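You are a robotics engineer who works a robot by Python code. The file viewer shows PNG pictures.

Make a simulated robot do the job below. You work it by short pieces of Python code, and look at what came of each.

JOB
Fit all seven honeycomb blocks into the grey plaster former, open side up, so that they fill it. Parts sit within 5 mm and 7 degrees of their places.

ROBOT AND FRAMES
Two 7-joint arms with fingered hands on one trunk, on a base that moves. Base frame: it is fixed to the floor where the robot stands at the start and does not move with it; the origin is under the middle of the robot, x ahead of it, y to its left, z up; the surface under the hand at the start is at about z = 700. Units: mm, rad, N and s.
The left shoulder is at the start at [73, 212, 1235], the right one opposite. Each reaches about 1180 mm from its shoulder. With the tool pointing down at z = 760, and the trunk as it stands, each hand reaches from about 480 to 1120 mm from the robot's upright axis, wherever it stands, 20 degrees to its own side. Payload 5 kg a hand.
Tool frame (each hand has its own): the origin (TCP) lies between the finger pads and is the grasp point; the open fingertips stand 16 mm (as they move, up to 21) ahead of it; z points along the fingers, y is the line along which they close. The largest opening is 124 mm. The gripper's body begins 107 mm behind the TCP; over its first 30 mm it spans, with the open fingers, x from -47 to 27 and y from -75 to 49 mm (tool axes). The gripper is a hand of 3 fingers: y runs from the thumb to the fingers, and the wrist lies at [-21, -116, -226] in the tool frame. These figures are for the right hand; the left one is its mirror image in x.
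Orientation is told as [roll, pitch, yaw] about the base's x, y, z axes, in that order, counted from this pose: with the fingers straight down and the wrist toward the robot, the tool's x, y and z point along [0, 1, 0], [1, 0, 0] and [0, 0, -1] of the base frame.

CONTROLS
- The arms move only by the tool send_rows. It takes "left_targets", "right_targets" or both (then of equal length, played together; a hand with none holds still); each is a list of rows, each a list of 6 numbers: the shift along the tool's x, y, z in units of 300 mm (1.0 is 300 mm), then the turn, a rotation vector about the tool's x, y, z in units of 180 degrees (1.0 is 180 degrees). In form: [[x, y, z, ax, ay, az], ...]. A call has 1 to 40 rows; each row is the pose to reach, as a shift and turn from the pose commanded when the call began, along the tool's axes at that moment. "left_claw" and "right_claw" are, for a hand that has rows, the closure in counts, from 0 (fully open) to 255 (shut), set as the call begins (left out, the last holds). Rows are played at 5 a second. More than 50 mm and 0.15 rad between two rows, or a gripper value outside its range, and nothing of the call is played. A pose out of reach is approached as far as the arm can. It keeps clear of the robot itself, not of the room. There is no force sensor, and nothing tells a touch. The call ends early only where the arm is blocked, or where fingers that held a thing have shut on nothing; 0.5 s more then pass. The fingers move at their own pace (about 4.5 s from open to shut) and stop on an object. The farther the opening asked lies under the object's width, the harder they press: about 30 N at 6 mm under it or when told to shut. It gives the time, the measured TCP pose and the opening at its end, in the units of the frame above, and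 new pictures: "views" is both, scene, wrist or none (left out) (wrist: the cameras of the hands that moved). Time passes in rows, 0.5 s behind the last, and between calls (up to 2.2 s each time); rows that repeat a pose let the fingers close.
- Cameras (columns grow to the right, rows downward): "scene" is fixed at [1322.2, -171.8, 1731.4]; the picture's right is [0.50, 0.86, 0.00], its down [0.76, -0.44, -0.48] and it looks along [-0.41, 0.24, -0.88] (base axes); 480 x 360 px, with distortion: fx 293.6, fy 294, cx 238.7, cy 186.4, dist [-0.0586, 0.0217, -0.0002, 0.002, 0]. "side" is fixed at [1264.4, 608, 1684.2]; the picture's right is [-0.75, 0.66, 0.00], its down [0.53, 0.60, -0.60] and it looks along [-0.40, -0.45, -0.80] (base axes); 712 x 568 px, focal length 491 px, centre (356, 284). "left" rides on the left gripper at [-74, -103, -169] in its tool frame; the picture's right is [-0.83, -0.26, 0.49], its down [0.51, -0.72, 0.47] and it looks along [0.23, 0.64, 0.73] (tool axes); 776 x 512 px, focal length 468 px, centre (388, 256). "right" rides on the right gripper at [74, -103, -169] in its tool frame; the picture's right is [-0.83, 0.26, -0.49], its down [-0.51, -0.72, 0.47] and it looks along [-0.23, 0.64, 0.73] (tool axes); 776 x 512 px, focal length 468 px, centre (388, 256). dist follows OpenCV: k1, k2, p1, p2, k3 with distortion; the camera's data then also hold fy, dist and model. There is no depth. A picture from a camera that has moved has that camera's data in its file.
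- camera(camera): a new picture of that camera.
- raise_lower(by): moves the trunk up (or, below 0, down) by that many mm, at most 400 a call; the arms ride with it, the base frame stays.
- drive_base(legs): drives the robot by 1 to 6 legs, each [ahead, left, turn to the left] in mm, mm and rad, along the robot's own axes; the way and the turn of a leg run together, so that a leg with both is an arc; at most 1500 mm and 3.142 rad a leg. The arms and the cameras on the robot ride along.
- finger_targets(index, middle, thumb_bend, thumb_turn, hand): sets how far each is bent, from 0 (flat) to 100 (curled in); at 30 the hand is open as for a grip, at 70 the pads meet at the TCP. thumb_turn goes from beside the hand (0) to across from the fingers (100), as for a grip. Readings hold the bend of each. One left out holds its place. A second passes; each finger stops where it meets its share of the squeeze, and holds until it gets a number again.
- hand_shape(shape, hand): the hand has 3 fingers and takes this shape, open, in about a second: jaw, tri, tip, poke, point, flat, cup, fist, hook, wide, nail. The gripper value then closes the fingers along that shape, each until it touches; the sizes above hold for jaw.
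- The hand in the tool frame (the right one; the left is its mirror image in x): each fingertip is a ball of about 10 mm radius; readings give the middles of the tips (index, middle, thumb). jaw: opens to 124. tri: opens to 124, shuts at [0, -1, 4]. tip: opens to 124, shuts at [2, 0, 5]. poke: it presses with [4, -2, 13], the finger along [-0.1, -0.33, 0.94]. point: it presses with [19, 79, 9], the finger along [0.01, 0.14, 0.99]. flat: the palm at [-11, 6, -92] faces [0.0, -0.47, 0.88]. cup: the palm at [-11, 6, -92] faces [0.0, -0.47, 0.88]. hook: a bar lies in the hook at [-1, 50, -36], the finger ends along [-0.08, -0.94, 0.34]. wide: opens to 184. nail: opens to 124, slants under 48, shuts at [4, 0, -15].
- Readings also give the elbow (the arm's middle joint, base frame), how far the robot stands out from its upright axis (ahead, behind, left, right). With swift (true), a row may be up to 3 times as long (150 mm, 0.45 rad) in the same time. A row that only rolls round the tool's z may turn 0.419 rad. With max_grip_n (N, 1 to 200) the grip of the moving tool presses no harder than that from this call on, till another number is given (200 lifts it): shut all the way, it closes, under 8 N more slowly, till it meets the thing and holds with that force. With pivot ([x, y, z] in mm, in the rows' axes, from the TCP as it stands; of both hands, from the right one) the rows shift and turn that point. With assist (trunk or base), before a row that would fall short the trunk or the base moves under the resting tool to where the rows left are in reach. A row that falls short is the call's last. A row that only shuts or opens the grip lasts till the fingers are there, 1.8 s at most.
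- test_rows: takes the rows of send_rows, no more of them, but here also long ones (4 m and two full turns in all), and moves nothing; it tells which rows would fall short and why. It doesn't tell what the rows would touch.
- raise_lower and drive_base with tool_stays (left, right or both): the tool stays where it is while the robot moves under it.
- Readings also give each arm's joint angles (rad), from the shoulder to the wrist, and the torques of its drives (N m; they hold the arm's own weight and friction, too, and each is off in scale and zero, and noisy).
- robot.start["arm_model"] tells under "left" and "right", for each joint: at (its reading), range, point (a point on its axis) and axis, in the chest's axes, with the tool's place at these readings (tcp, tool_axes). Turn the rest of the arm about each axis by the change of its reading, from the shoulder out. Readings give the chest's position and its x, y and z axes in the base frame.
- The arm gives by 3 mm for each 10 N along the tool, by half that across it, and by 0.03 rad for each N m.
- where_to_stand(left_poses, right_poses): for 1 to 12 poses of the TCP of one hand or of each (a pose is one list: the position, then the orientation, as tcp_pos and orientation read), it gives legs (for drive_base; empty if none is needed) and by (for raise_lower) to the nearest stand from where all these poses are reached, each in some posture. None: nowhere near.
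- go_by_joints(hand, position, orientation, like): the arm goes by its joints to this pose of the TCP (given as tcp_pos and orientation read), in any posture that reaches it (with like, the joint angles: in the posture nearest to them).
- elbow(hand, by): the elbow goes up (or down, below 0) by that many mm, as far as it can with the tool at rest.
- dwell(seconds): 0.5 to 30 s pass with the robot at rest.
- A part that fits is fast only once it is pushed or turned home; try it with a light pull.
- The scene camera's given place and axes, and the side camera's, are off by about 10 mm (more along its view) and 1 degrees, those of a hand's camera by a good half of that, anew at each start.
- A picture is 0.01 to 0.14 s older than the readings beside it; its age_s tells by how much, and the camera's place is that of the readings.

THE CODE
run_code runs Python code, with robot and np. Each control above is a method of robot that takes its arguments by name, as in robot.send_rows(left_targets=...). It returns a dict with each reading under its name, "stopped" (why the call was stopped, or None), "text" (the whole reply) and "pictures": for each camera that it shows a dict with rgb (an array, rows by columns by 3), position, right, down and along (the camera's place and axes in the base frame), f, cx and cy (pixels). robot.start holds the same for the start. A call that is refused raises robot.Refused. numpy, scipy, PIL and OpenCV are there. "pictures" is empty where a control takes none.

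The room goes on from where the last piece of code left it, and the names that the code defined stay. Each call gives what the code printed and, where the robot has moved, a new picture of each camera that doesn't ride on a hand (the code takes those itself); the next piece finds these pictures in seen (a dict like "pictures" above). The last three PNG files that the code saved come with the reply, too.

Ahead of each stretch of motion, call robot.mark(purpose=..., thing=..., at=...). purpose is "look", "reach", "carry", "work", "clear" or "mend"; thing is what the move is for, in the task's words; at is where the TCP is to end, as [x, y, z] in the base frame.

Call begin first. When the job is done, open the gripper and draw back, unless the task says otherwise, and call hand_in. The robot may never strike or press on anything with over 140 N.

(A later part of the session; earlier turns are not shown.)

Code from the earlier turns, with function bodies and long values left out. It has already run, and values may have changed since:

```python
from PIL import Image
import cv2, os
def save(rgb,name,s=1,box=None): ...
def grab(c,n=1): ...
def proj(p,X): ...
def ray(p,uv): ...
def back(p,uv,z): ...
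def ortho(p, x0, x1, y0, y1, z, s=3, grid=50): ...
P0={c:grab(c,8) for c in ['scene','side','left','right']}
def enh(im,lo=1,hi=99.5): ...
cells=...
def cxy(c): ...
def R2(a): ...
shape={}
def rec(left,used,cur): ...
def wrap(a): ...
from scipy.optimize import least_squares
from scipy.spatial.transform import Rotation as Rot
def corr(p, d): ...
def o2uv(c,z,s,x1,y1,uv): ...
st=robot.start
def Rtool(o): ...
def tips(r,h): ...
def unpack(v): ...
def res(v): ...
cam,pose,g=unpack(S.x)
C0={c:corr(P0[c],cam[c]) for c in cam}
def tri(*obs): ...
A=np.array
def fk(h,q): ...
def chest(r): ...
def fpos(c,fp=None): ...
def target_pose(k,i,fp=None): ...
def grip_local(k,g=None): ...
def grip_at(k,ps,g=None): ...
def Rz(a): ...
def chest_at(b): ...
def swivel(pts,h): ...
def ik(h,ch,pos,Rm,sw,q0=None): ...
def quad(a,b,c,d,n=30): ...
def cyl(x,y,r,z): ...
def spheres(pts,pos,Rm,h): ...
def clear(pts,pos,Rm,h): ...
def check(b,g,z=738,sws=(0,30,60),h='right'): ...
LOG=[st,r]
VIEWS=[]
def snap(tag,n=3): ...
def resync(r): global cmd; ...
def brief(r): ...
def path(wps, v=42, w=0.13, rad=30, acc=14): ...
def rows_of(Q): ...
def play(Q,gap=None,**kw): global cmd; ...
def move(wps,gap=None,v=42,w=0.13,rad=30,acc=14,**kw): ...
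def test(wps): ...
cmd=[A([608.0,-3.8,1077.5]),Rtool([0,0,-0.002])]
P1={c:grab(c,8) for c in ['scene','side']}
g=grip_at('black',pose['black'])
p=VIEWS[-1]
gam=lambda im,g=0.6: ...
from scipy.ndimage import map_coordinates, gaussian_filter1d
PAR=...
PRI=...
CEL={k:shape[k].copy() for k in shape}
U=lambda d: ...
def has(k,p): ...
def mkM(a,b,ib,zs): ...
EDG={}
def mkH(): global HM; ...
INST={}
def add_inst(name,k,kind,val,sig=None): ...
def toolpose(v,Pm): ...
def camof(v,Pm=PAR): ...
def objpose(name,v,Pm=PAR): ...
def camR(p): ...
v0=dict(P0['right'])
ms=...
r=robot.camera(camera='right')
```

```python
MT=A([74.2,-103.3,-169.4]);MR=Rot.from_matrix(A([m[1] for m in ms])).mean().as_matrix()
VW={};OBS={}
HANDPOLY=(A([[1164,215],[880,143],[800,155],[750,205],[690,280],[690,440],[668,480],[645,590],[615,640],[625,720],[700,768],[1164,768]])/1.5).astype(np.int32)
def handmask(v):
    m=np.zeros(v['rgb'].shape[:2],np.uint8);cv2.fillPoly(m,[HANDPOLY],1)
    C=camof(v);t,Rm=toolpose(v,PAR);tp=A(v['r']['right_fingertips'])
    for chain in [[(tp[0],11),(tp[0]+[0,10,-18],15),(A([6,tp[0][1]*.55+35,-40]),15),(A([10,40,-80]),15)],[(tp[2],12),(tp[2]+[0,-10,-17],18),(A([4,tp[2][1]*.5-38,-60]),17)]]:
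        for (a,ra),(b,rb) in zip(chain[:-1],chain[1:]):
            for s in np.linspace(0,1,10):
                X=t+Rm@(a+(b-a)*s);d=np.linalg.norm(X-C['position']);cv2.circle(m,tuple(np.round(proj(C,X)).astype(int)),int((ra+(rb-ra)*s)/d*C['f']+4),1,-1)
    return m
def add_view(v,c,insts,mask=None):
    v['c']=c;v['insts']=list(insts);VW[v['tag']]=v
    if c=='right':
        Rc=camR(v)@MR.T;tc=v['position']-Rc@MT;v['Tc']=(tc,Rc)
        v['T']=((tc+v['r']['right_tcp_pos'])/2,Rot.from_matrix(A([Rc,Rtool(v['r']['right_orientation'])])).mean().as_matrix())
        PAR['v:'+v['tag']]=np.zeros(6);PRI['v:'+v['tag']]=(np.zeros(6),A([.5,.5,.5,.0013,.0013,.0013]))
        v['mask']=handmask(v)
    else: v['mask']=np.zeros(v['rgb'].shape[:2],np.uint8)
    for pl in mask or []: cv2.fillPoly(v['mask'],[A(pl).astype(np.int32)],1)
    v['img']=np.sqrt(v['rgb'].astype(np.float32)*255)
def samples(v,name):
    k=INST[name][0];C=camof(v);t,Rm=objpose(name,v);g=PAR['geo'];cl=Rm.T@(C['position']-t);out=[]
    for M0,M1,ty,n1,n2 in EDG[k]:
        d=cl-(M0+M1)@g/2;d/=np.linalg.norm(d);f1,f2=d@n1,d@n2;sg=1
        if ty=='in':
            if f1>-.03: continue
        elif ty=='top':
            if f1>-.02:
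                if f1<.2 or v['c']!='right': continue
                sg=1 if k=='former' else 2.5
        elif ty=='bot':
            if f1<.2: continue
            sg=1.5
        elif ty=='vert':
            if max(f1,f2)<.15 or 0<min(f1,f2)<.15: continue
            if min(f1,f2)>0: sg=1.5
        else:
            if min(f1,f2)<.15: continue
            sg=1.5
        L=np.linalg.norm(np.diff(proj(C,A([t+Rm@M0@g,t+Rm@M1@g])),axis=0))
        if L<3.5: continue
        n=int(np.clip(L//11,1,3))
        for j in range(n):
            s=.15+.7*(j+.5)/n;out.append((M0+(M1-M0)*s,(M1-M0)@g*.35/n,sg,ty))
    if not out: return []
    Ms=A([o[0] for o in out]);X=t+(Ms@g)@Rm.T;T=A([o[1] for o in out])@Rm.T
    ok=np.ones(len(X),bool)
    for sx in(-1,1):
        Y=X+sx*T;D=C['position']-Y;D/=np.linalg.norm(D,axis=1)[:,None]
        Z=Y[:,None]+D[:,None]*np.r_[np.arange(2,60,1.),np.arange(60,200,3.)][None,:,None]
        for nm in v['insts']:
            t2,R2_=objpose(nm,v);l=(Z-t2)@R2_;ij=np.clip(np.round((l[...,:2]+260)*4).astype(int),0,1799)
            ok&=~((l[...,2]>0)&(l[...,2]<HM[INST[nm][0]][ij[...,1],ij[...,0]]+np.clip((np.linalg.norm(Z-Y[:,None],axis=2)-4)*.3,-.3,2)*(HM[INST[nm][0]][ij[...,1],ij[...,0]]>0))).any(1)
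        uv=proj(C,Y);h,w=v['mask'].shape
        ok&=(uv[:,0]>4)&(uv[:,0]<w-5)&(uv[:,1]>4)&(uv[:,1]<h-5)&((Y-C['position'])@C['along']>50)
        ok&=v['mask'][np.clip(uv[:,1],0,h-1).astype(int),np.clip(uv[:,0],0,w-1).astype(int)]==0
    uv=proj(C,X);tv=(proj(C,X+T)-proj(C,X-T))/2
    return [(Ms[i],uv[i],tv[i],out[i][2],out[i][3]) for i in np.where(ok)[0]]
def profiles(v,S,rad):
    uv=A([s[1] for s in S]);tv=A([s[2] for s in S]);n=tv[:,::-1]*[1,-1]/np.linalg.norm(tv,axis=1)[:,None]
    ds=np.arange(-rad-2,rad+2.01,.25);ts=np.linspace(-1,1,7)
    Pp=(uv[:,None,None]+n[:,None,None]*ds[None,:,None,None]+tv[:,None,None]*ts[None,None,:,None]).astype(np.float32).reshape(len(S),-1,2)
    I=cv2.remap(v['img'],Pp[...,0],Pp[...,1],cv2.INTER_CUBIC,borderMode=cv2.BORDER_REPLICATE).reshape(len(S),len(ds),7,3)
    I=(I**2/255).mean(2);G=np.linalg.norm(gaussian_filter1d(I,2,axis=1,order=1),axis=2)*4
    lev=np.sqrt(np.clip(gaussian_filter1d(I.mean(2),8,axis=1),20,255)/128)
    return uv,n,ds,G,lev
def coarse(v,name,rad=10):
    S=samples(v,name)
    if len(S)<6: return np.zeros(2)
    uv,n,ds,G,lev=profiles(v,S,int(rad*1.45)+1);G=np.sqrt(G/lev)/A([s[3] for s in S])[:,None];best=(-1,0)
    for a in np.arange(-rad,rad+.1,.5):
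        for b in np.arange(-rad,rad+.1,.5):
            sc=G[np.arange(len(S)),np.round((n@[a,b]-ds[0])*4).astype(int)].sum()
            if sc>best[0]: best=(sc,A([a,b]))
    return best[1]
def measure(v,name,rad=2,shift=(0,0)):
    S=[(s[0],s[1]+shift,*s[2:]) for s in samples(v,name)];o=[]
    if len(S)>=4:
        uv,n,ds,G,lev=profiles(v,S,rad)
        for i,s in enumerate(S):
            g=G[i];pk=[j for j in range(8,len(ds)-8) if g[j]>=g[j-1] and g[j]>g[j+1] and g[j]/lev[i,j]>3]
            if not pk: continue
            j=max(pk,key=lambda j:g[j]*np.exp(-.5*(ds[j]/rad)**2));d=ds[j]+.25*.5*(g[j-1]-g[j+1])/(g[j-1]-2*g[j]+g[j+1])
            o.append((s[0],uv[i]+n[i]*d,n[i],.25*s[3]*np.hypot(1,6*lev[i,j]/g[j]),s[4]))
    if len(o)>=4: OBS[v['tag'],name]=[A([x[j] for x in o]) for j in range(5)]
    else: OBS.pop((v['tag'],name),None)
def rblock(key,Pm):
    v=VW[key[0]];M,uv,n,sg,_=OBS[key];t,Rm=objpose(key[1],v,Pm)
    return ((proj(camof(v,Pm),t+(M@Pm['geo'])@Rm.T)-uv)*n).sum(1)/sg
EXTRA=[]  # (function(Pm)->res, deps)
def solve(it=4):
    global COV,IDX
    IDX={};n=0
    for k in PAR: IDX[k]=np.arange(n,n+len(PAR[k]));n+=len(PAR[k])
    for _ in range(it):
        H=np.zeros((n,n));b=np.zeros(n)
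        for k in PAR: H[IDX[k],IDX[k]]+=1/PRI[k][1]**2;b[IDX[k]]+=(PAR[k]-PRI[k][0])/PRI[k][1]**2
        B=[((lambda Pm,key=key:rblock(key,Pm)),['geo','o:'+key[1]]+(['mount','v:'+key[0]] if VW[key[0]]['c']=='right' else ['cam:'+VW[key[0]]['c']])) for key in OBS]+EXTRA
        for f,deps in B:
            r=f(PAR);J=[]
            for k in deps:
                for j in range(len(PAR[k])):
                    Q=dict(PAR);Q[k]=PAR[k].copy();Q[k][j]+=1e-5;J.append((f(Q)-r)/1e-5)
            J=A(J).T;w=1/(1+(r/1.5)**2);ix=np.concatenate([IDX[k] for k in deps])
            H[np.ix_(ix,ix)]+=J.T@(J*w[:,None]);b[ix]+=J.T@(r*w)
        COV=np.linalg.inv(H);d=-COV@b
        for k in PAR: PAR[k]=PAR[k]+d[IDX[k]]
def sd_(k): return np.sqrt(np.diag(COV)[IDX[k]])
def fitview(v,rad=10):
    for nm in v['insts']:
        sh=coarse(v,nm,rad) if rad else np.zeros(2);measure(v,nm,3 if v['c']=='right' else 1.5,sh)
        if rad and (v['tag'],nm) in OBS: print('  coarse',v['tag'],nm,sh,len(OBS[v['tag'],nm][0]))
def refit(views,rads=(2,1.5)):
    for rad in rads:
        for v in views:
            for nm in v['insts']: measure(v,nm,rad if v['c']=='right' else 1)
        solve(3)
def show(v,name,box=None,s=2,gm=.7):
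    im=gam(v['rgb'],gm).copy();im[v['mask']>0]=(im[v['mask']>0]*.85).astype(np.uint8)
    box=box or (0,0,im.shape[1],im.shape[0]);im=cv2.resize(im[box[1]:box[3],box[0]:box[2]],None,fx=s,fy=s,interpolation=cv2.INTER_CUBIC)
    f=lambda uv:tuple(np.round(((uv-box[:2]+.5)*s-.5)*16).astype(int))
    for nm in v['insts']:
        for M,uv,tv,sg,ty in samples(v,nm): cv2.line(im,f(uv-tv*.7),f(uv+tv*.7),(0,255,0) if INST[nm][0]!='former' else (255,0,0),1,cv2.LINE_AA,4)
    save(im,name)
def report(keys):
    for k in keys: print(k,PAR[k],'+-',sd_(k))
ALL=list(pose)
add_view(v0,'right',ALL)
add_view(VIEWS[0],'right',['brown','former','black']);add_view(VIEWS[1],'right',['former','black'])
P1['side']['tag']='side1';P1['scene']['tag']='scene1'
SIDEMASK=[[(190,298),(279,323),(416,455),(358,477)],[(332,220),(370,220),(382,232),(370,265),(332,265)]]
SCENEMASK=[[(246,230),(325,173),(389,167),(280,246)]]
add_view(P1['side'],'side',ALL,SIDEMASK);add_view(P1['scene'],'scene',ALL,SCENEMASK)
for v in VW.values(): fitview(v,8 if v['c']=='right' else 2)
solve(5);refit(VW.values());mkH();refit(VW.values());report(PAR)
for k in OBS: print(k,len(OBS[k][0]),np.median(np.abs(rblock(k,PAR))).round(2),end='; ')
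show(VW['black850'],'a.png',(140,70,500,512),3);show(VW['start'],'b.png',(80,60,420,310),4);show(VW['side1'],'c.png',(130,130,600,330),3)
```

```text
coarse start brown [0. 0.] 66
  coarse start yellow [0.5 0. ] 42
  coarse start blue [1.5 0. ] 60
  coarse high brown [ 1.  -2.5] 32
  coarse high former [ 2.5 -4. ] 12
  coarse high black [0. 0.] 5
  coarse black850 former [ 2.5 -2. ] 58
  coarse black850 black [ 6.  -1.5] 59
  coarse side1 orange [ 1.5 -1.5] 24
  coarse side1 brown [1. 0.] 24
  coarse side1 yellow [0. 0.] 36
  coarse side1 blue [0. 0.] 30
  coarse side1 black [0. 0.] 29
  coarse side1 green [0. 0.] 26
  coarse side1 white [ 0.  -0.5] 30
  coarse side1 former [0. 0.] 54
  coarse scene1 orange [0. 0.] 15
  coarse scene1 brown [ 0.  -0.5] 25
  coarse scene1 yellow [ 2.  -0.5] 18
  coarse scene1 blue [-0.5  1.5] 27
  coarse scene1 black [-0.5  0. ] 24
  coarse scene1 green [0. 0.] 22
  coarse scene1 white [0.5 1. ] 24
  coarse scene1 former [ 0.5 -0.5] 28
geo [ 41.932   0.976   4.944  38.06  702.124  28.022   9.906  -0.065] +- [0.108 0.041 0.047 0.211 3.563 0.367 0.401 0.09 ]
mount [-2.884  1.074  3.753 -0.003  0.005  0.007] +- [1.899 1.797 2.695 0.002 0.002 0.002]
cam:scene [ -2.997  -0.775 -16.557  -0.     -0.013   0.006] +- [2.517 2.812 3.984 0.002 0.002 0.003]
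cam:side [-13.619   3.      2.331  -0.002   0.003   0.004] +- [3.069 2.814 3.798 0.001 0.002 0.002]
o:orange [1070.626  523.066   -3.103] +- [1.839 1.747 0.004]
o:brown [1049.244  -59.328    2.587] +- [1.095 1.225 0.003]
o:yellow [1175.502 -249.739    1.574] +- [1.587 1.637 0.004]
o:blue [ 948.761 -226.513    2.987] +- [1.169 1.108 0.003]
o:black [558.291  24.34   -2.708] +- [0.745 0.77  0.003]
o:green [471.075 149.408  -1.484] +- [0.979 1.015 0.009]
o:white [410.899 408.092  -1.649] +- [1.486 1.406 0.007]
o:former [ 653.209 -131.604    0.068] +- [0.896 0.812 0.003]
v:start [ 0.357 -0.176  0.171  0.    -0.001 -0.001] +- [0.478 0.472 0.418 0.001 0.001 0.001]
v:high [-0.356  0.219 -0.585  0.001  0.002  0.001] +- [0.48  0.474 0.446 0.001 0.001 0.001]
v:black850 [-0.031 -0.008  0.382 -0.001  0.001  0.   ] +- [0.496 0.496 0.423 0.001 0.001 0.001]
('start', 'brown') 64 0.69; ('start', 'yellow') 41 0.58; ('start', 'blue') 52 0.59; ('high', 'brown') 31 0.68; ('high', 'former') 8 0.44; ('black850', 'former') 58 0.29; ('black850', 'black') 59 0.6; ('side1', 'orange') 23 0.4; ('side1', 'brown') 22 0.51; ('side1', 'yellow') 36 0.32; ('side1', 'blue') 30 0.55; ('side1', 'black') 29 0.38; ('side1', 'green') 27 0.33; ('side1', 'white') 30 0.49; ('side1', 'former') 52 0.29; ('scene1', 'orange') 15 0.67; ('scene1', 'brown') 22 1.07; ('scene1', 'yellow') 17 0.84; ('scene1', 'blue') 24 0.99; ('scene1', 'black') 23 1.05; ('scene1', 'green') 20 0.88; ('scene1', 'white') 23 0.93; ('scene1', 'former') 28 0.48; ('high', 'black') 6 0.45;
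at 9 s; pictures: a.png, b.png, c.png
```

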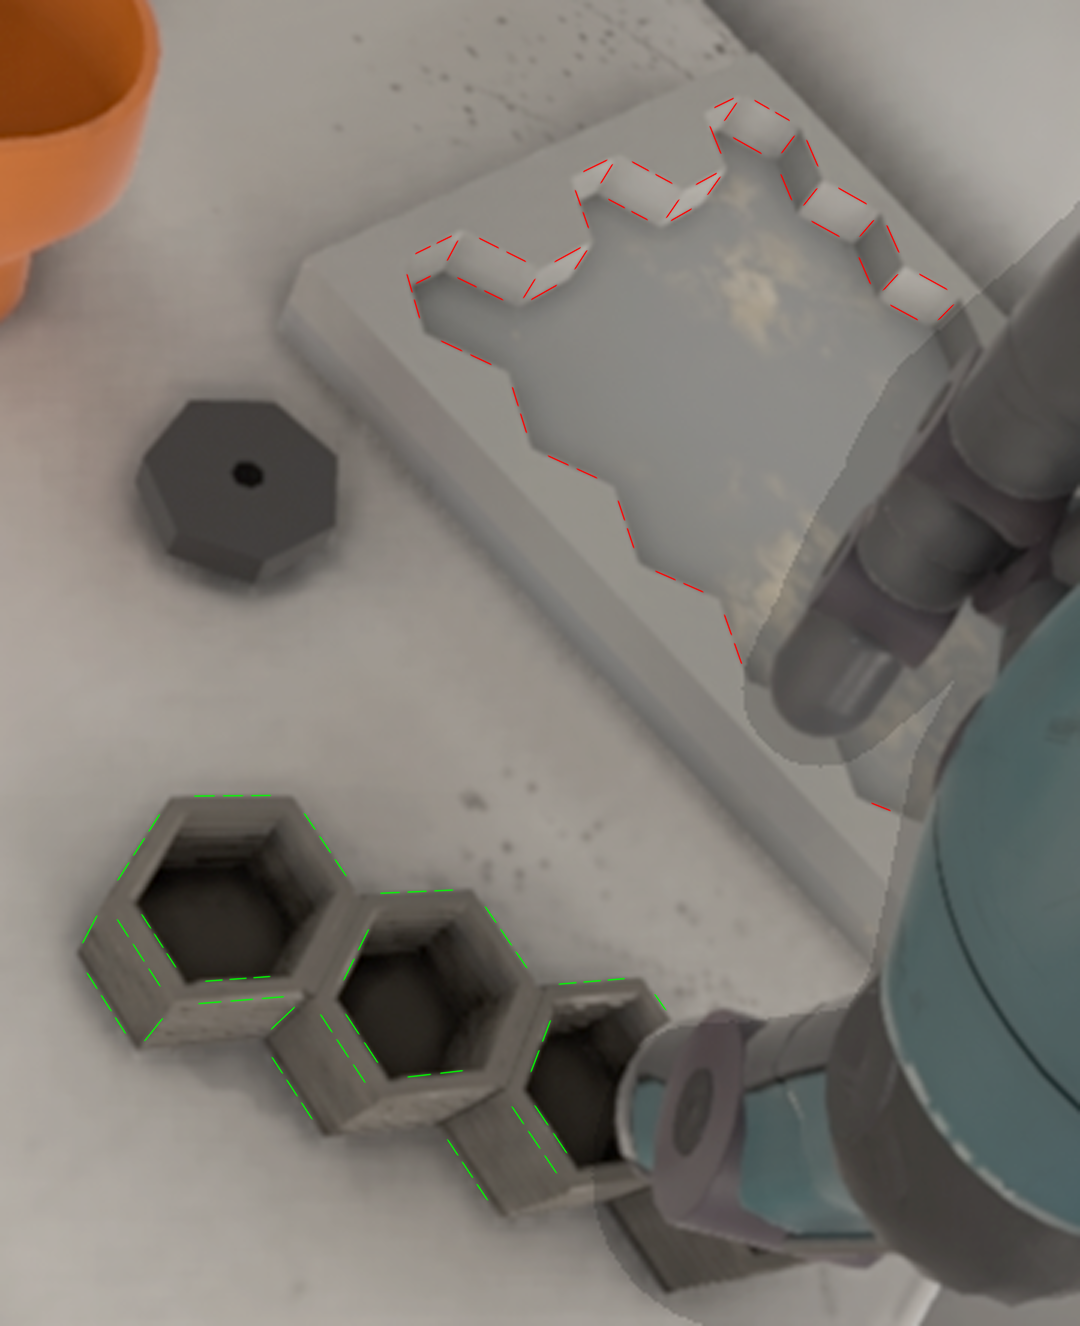

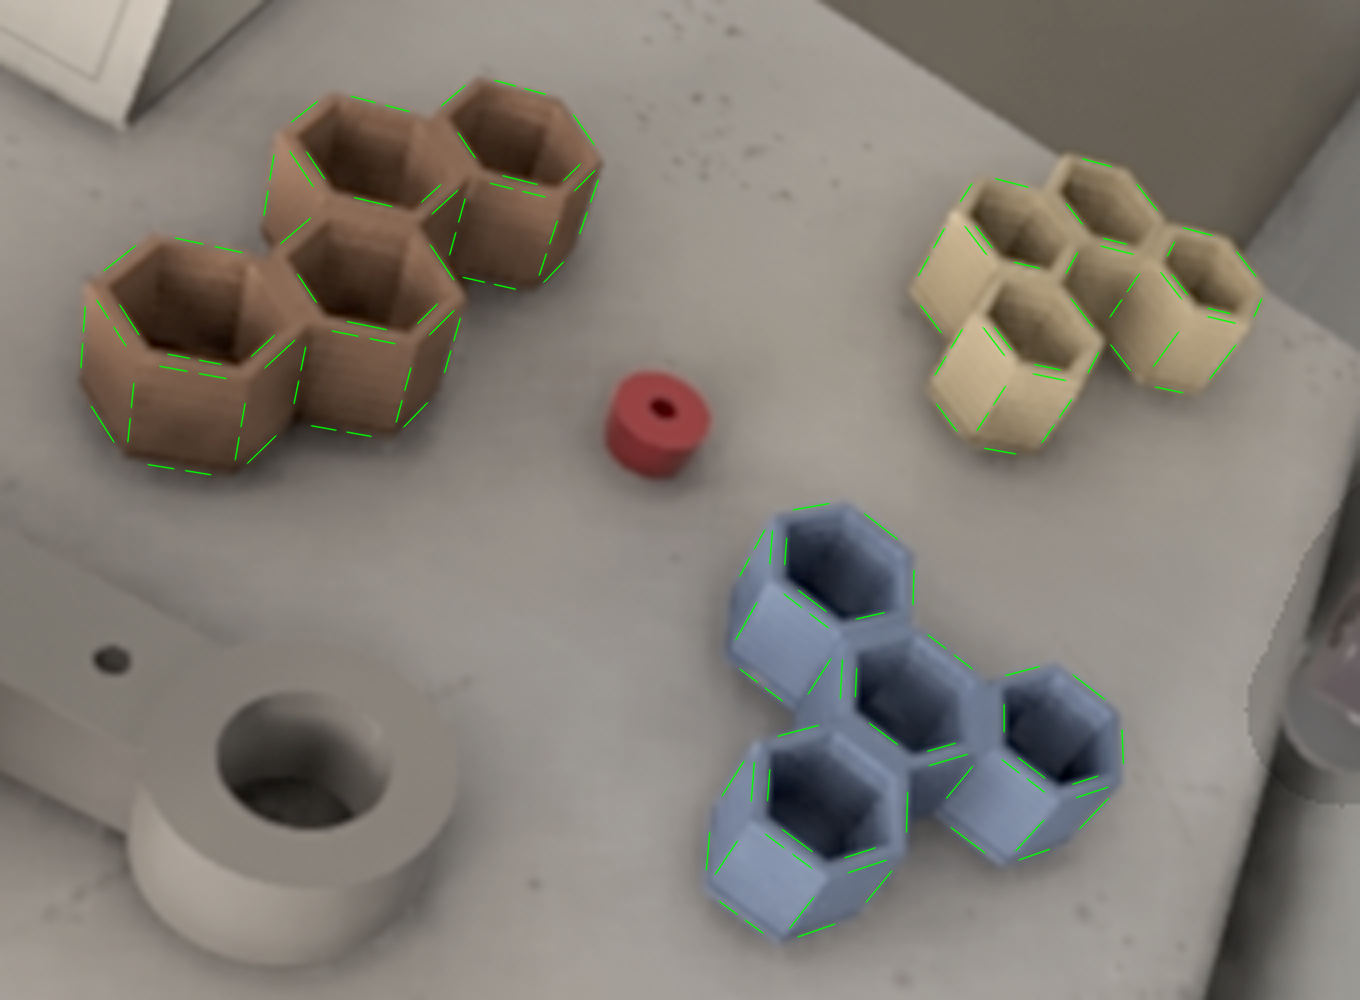

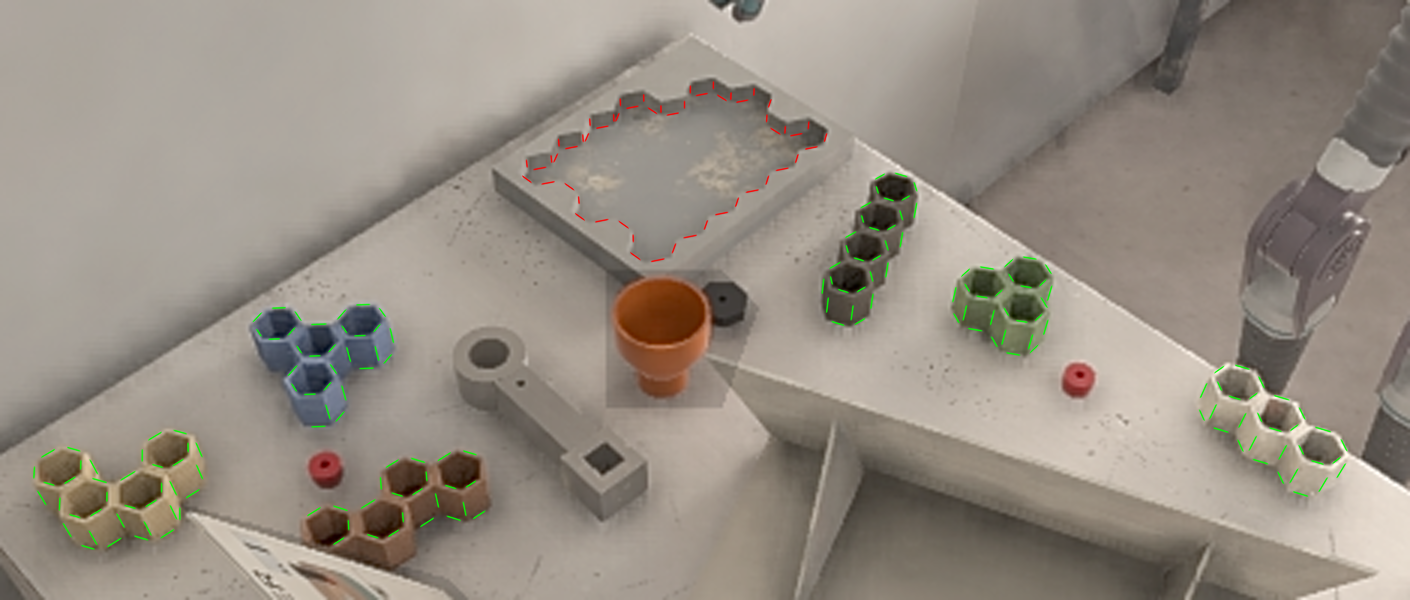

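```python
def tipshow(v,name,s=6):
    C=camof(v);t,Rm=toolpose(v,PAR);ims=[]
    for tp in v['r']['right_fingertips']:
        X=t+Rm@A(tp);uv=proj(C,X);d=(X-C['position'])/np.linalg.norm(X-C['position']);e1=np.cross(d,[0,0,1]);e1/=np.linalg.norm(e1);e2=np.cross(d,e1)
        o=np.round(uv).astype(int)-40
        im=A(Image.fromarray(gam(v['rgb'])).crop((*o,*(o+80))).resize((80*s,80*s),Image.BICUBIC))
        for a in np.arange(0,6.28,.15):
            q=(proj(C,X+10*(e1*np.cos(a)+e2*np.sin(a)))-o+.5)*s;cv2.circle(im,tuple(q.astype(int)),1,(0,255,0),-1)
        ims.append(im)
    return np.hstack(ims)
save(np.vstack([tipshow(VW['start'],''),tipshow(VW['black850'],'')]),'a.png')
for key in OBS:
    if VW[key[0]]['c']=='right' and len(OBS[key][0])>30:
        v=VW[key[0]]
        def f(x):
            Q=dict(PAR);Q['geo']=PAR['geo'].copy();Q['geo'][[7,6,2] if key[1]=='former' else [1,3,2]]+=x[3:];Q['o:'+key[1]]=PAR['o:'+key[1]]+x[:3];return np.r_[rblock(key,Q),x*.01]
        print(key,least_squares(f,np.zeros(6),loss='cauchy').x)
```

```text
('start', 'brown') [-0.204 -0.228 -0.002  0.15   0.316 -0.091]
('start', 'yellow') [ 0.198  0.111  0.002 -0.236  0.019 -0.102]
('start', 'blue') [-0.295  0.047  0.    -0.028  0.228  0.156]
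('high', 'brown') [ 0.149  0.438  0.004 -0.36  -0.134  0.145]
('black850', 'former') [ 0.014 -0.013 -0.     0.005 -0.033  0.   ]
('black850', 'black') [ 0.024 -0.136  0.     0.038 -0.276 -0.067]
at 9 s; pictures: a.png
```

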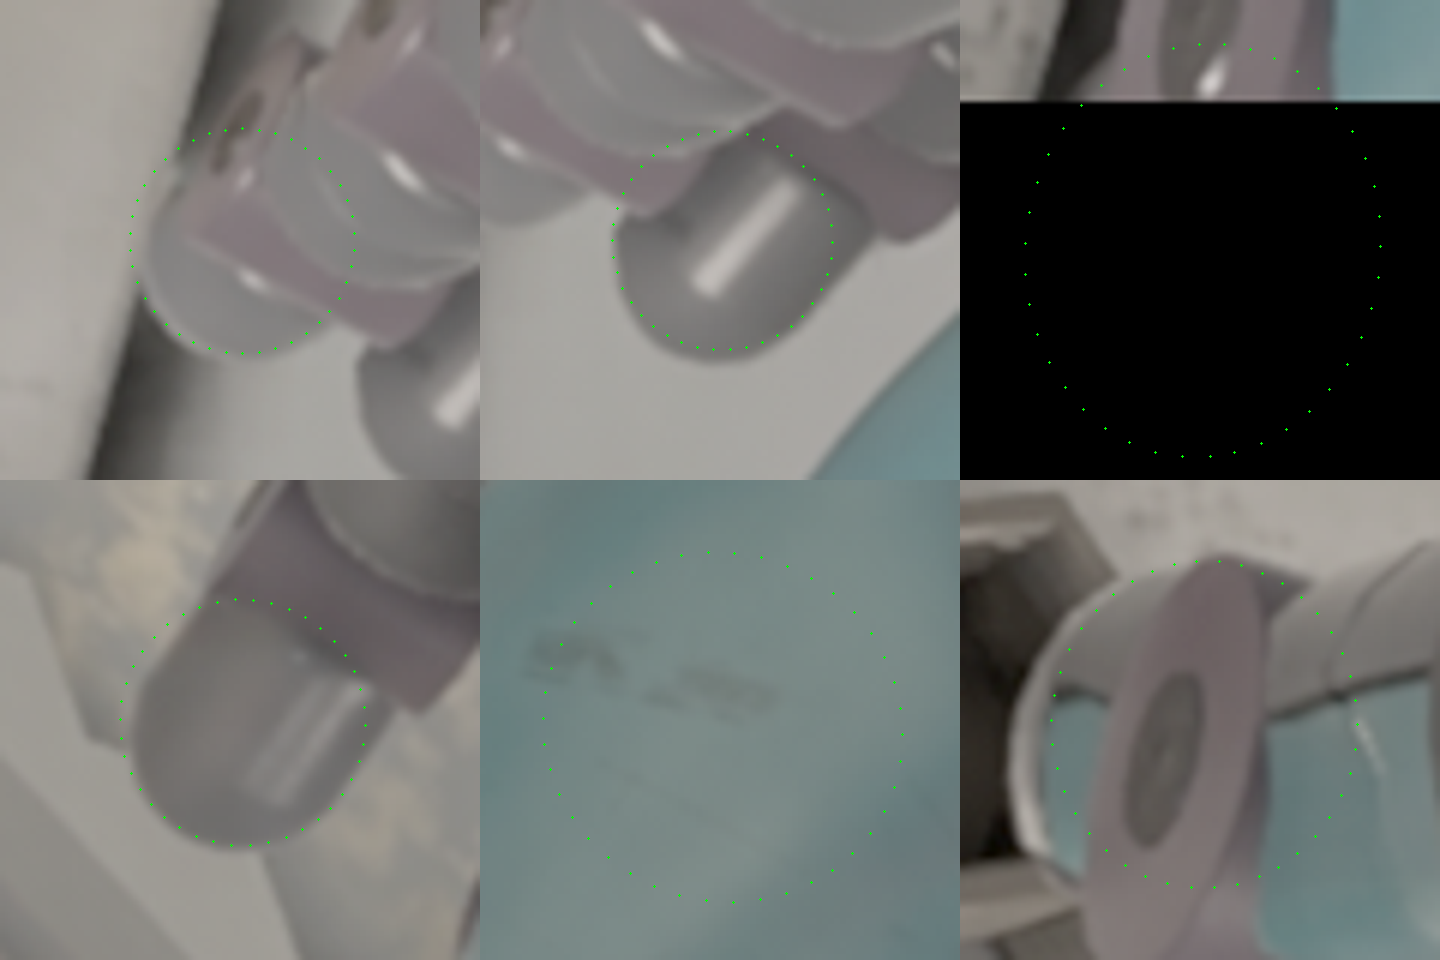

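```python
def tipuv(tp,Pm):
    m=Pm['mount'];d=(MR@Rot.from_rotvec(m[3:]).as_matrix()).T@(A(tp)-(MT+MR@m[:3]));return A([388,256])+468.3*d[:2]/d[2]
TIPOBS=[]
for tag,i,off,sg in [('start',0,(.3,2.3),.8),('start',1,(-.5,2.7),.8),('black850',0,(0,2.5),.6),('black850',2,(-2,4.3),1.5)]:
    tp=VW[tag]['r']['right_fingertips'][i];TIPOBS.append((tp,tipuv(tp,PAR)+off,sg))
EXTRA.append((lambda Pm:np.concatenate([(tipuv(tp,Pm)-uv)/sg for tp,uv,sg in TIPOBS]),['mount']))
solve(10);report(['geo','mount','o:black','o:former'])
PIT=42.0
g=grip_at('black',PAR['o:black']);print(g)
move([[g[0],g[1],778,g[2]]],gap=44)
p=snap('black778',8);add_view(p,'right',['former','black']);fitview(p,8);solve(6);refit([p])
report(['geo','mount','o:black','o:former']+['v:'+k for k in VW if 'v:'+k in PAR])
show(p,'a.png',(100,20,560,512),2.5);save(tipshow(p,''),'b.png')
```

```text
geo [ 41.896   0.977   4.938  38.038 702.968  27.951   9.852  -0.076] +- [0.098 0.041 0.046 0.207 1.207 0.358 0.396 0.09 ]
mount [-2.606  0.001  3.917 -0.002  0.004  0.005] +- [0.446 0.439 0.899 0.002 0.002 0.002]
o:black [558.959  24.006  -2.706] +- [0.469 0.671 0.003]
o:former [ 654.147 -131.607    0.07 ] +- [0.577 0.708 0.003]
[501.852  -2.599  -1.135]
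t 10.0 stopped None tcp [501.2, -2.9, 779.9] [0.001, 0.0, -1.135] cmd [501.9  -2.6 778. ] gap 42.6 tips [[0.8, 31.7, 4.8], [-12.4, -4.0, -56.2], [0.8, -32.1, 3.8]] bend [55.0, 93.0, 56.0, 100.0]
   q [0.396, 0.14, -0.218, 1.756, -0.457, -1.723, 1.227] tq [27.22, 0.94, 5.24, 15.47, -1.07, 0.73, -0.26] elbow [13.5, -7.0, 899.6] sw 12.0 chest [-124.9, 263.0, 1361.7] {}
   EXTRA {"right joints allow a turn about the tool's z of": [1.396, -4.887]}
  coarse black778 former [0. 0.] 62
  coarse black778 black [0.  0.5] 67
geo [ 41.941   0.924   4.982  37.583 702.581  27.713   9.693  -0.107] +- [0.085 0.033 0.034 0.177 0.988 0.294 0.315 0.068]
mount [-2.644 -0.101  4.041 -0.002  0.004  0.004] +- [0.399 0.417 0.812 0.001 0.001 0.002]
o:black [558.819  23.737  -2.705] +- [0.37  0.589 0.002]
o:former [ 654.191 -131.969    0.071] +- [0.494 0.629 0.002]
v:start [ 0.463 -0.243  0.263  0.001 -0.001 -0.001] +- [0.453 0.461 0.409 0.001 0.001 0.001]
v:high [-0.443  0.057 -0.756  0.001  0.002  0.001] +- [0.451 0.398 0.431 0.001 0.001 0.001]
v:black850 [-0.085  0.23   0.273 -0.001  0.    -0.   ] +- [0.337 0.329 0.331 0.001 0.001 0.001]
v:black778 [ 0.035 -0.019  0.185  0.     0.001  0.   ] +- [0.336 0.333 0.363 0.001 0.001 0.001]
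at 10 s; pictures: scene, side, a.png, b.png
```

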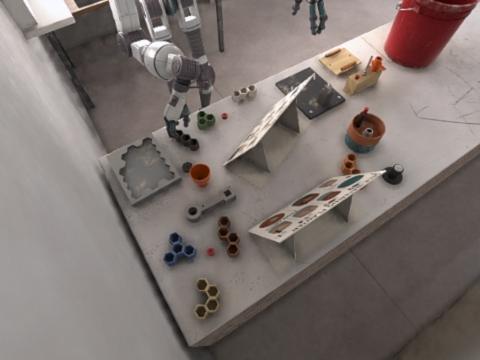

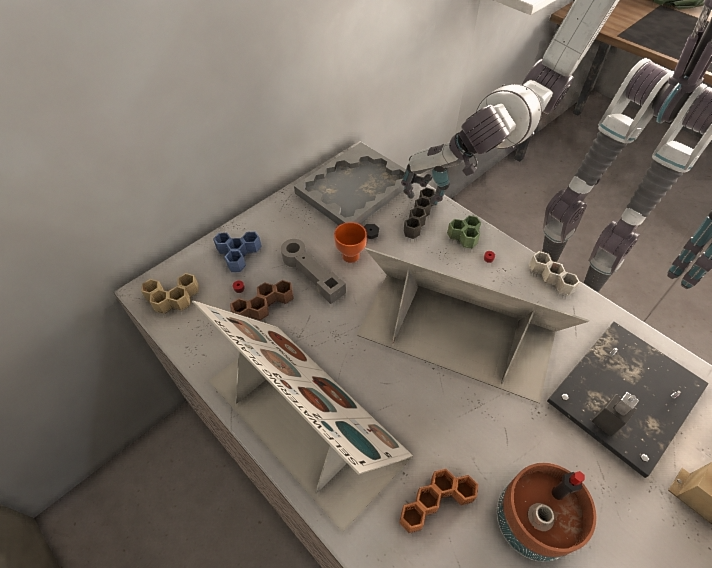

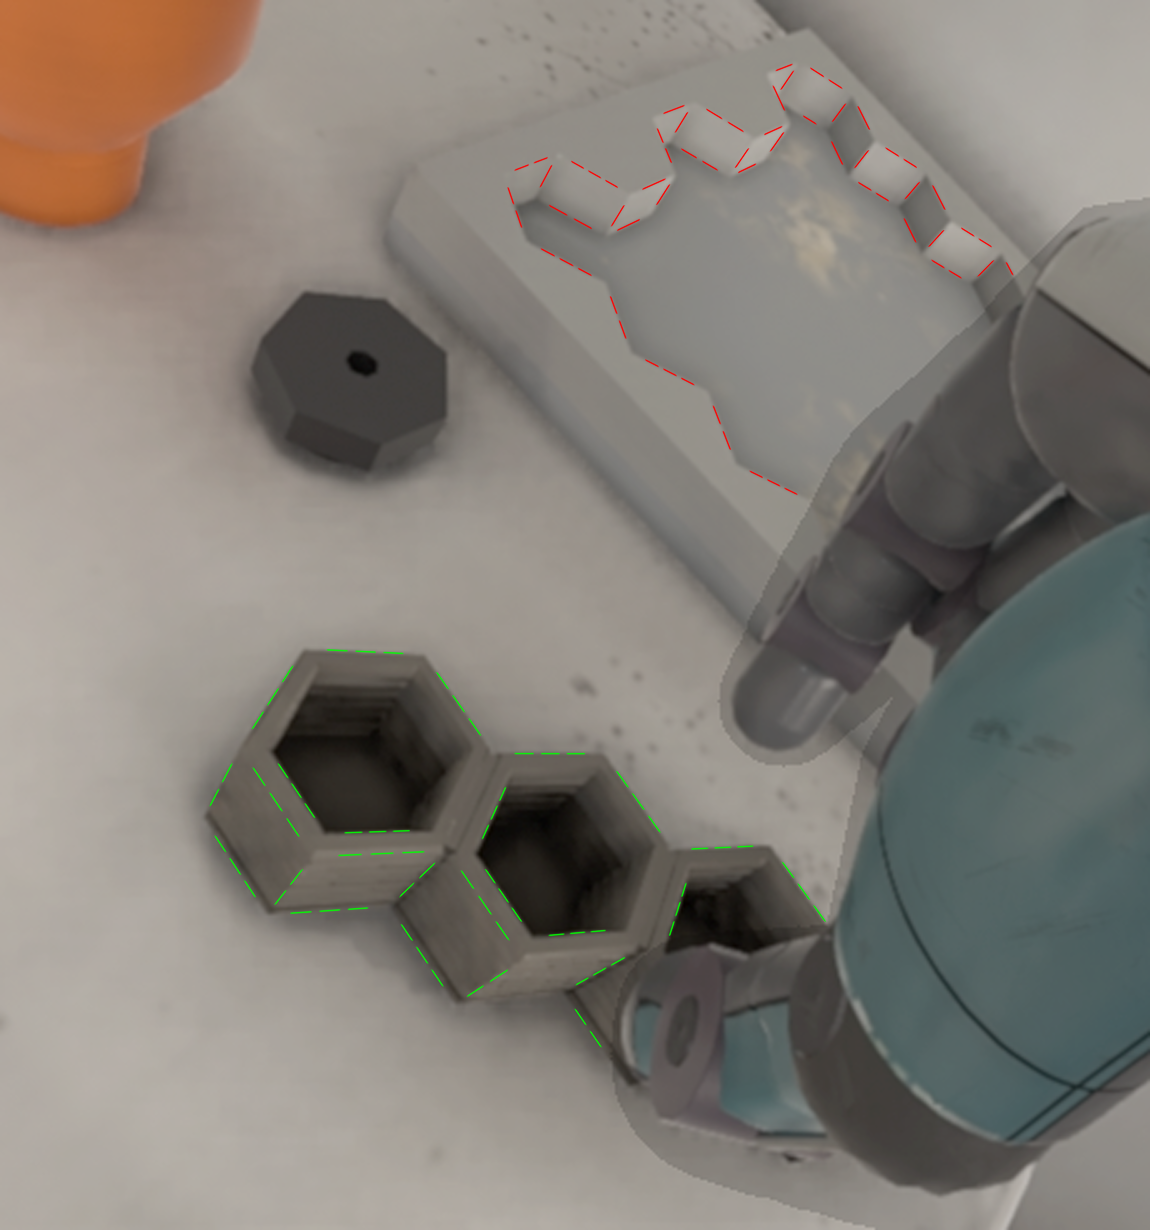

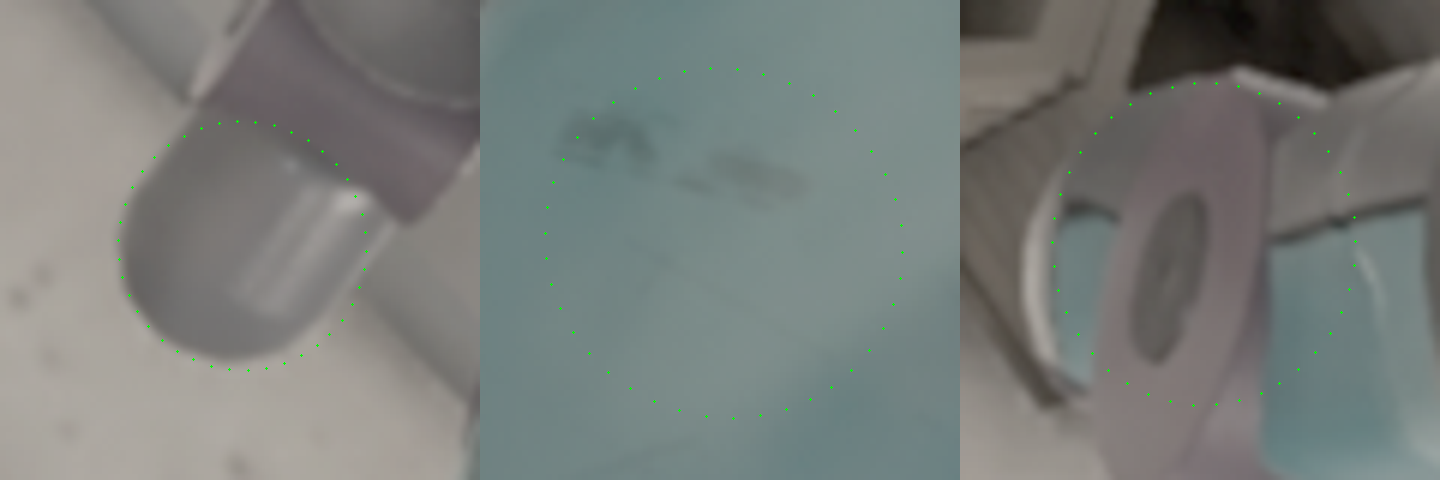

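```python
def yawof(Rm): return Rot.from_matrix(Rm@Rtool([0,0,0]).T).as_euler('xyz')
def offs(v):
    t,Rm=toolpose(v,PAR);return np.r_[t-v['cmd'][0],Rot.from_matrix(Rm@v['cmd'][1].T).as_rotvec()]
for v in VIEWS: print(v['tag'],offs(v),v['Tc'][0]-v['cmd'][0])
def hold(n): 
    e=yawof(cmd[1]);return A([[*cmd[0],e[2],e[0],e[1]]]*n)
o=(offs(VIEWS[-1])+offs(VIEWS[-2]))/2
g=grip_at('black',PAR['o:black']);tg=A([g[0],g[1],739])-o[:3]-cmd[1]@A([.5,0,0]);yw=g[2]-o[5]
move([[*tg,yw]],v=20,acc=8)
play(hold(3),gap=0,max_grip_n=25)
p=snap('blackgrip',8);add_inst('black_g','black','table',PAR['o:black']);add_view(p,'right',['former','black_g']);fitview(p,8);solve(6);refit([p])
report(['geo','mount','o:black','o:black_g','o:former']);print(offs(p))
show(p,'a.png',(100,0,560,512),2.5)
```

```text
high [ 0.168 -0.474 -1.461 -0.001  0.005  0.   ] [ 1.222 -0.761 -0.409]
black850 [ 0.019  0.068  1.008  0.004 -0.004 -0.003] [0.043 0.11  1.17 ]
black778 [-0.379  0.152  2.233  0.001 -0.001  0.   ] [-0.176  0.644  2.196]
t 11.2 stopped None tcp [503.3, -2.5, 739.4] [0.001, -0.001, -1.133] cmd [501.5  -3.2 737.4] gap 42.6 tips [[0.8, 31.7, 4.8], [-12.4, -4.0, -56.2], [-0.5, -33.1, 4.4]] bend [55.0, 93.0, 56.0, 100.0]
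   q [0.407, 0.23, -0.321, 1.684, -0.365, -1.688, 1.367] tq [27.53, 1.75, 7.31, 15.4, -1.06, 0.59, -0.31] elbow [18.4, -44.3, 901.1] sw 20.0 chest [-124.4, 263.4, 1361.2] {}
   EXTRA {"right joints allow a turn about the tool's z of": [2.618, -4.887]}
t 13.3 stopped None tcp [501.9, -3.4, 738.6] [0.001, -0.001, -1.135] cmd [501.5  -3.2 737.4] gap 20.0 tips [[1.7, 17.8, 4.9], [-13.0, -4.2, -70.1], [0.1, -21.6, 3.1]] bend [64.0, 100.0, 62.0, 100.0]
   q [0.405, 0.23, -0.321, 1.684, -0.365, -1.686, 1.368] tq [26.82, 2.42, 6.9, 15.49, -0.98, 0.37, -0.39] elbow [16.5, -44.3, 903.6] sw 20.0 chest [-124.4, 263.0, 1361.2] {}
   EXTRA {"right joints allow a turn about the tool's z of": [2.618, -4.887]}
  coarse blackgrip former [0.5 0.5] 71
  coarse blackgrip black_g [-4.5  6. ] 52
geo [ 41.947   0.916   4.975  37.557 702.618  27.816   9.862  -0.078] +- [0.078 0.03  0.031 0.152 0.882 0.261 0.273 0.059]
mount [-2.569  0.014  3.819 -0.002  0.004  0.004] +- [0.376 0.402 0.784 0.001 0.001 0.002]
o:black [558.681  23.802  -2.705] +- [0.333 0.558 0.002]
o:black_g [557.808  27.794  -2.681] +- [0.377 0.571 0.003]
o:former [ 654.093 -131.875    0.072] +- [0.455 0.591 0.002]
[ 0.212 -0.052  1.606  0.001 -0.002 -0.002]
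at 13 s; pictures: scene, side, a.png
```

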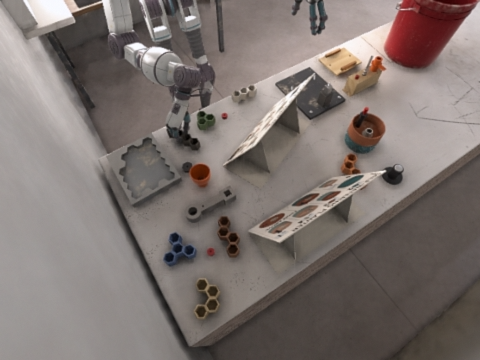

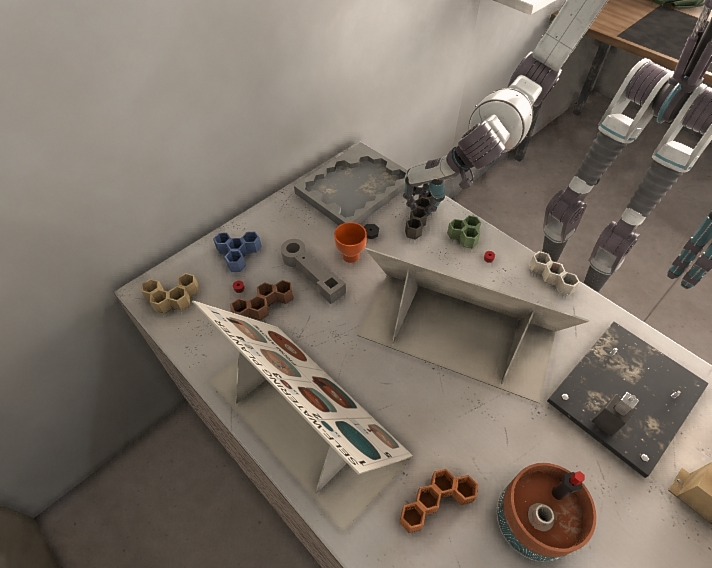

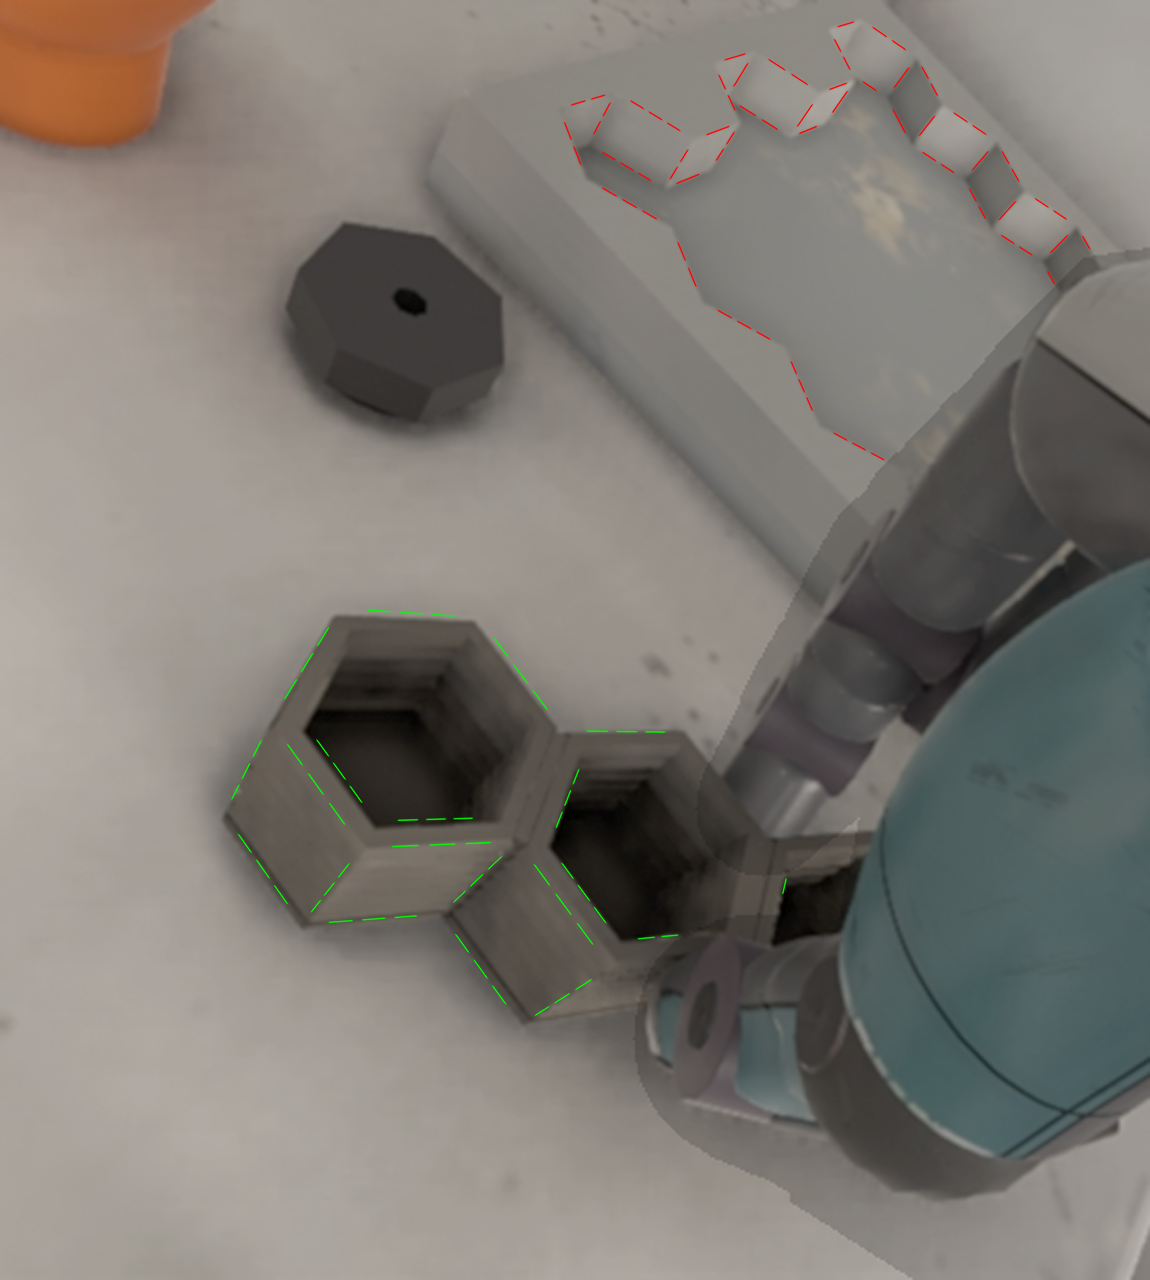

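```python
def drop_inst(nm):
    INST.pop(nm);PAR.pop('o:'+nm);PRI.pop('o:'+nm)
    for k in [k for k in OBS if k[1]==nm]: OBS.pop(k)
    for v in VW.values():
        if nm in v['insts']: v['insts'].remove(nm)
def held_init(k):
    m,a=grip_local(k);return A([*(-R2(-a)@m),-a,-36.5,0,0])
def fit_one(v,nm,rads=(6,4,3,2,1.5),c=10):
    key=(v['tag'],nm);sh=coarse(v,nm,c) if c else (0,0)
    for rad in rads:
        measure(v,nm,rad,sh);sh=(0,0)
        if key not in OBS: print('no obs',key);return
        def f(x):
            Q=dict(PAR);Q['o:'+nm]=x;return np.r_[rblock(key,Q),(x-PRI['o:'+nm][0])/PRI['o:'+nm][1]]
        PAR['o:'+nm]=least_squares(f,PAR['o:'+nm],loss='cauchy',f_scale=rad,x_scale='jac').x
    print('  fit',key,len(OBS[key][0]),'of',len(samples(v,nm)),'med',np.median(np.abs(rblock(key,PAR))).round(2))
def held_report(nm,v):
    k=INST[nm][0];t,Rm=objpose(nm,v);g=PAR['geo']
    print(nm,'delta',PAR['o:'+nm]-held_init(k),'tilt deg',np.degrees(Rm[:2,2]).round(2))
    print('  bottoms',(t+np.c_[CEL[k]*g[0],np.zeros(len(CEL[k]))]@Rm.T).round(1).tolist())
drop_inst('black_g');add_inst('black_g','black','held',held_init('black'));p['insts'].append('black_g');fit_one(p,'black_g');held_report('black_g',p)
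show(p,'a.png',(170,200,500,450),4)
```

```text
fit ('blackgrip', 'black_g') 51 of 54 med 0.63
black_g delta [-5.405  0.962  0.053 -0.488  0.004 -0.006] tilt deg [-0.52  0.17]
  bottoms [[557.7, 28.5, 702.4], [520.7, 8.8, 702.1], [483.6, -10.8, 701.9], [446.6, -30.5, 701.6]]
at 13 s; pictures: a.png
```

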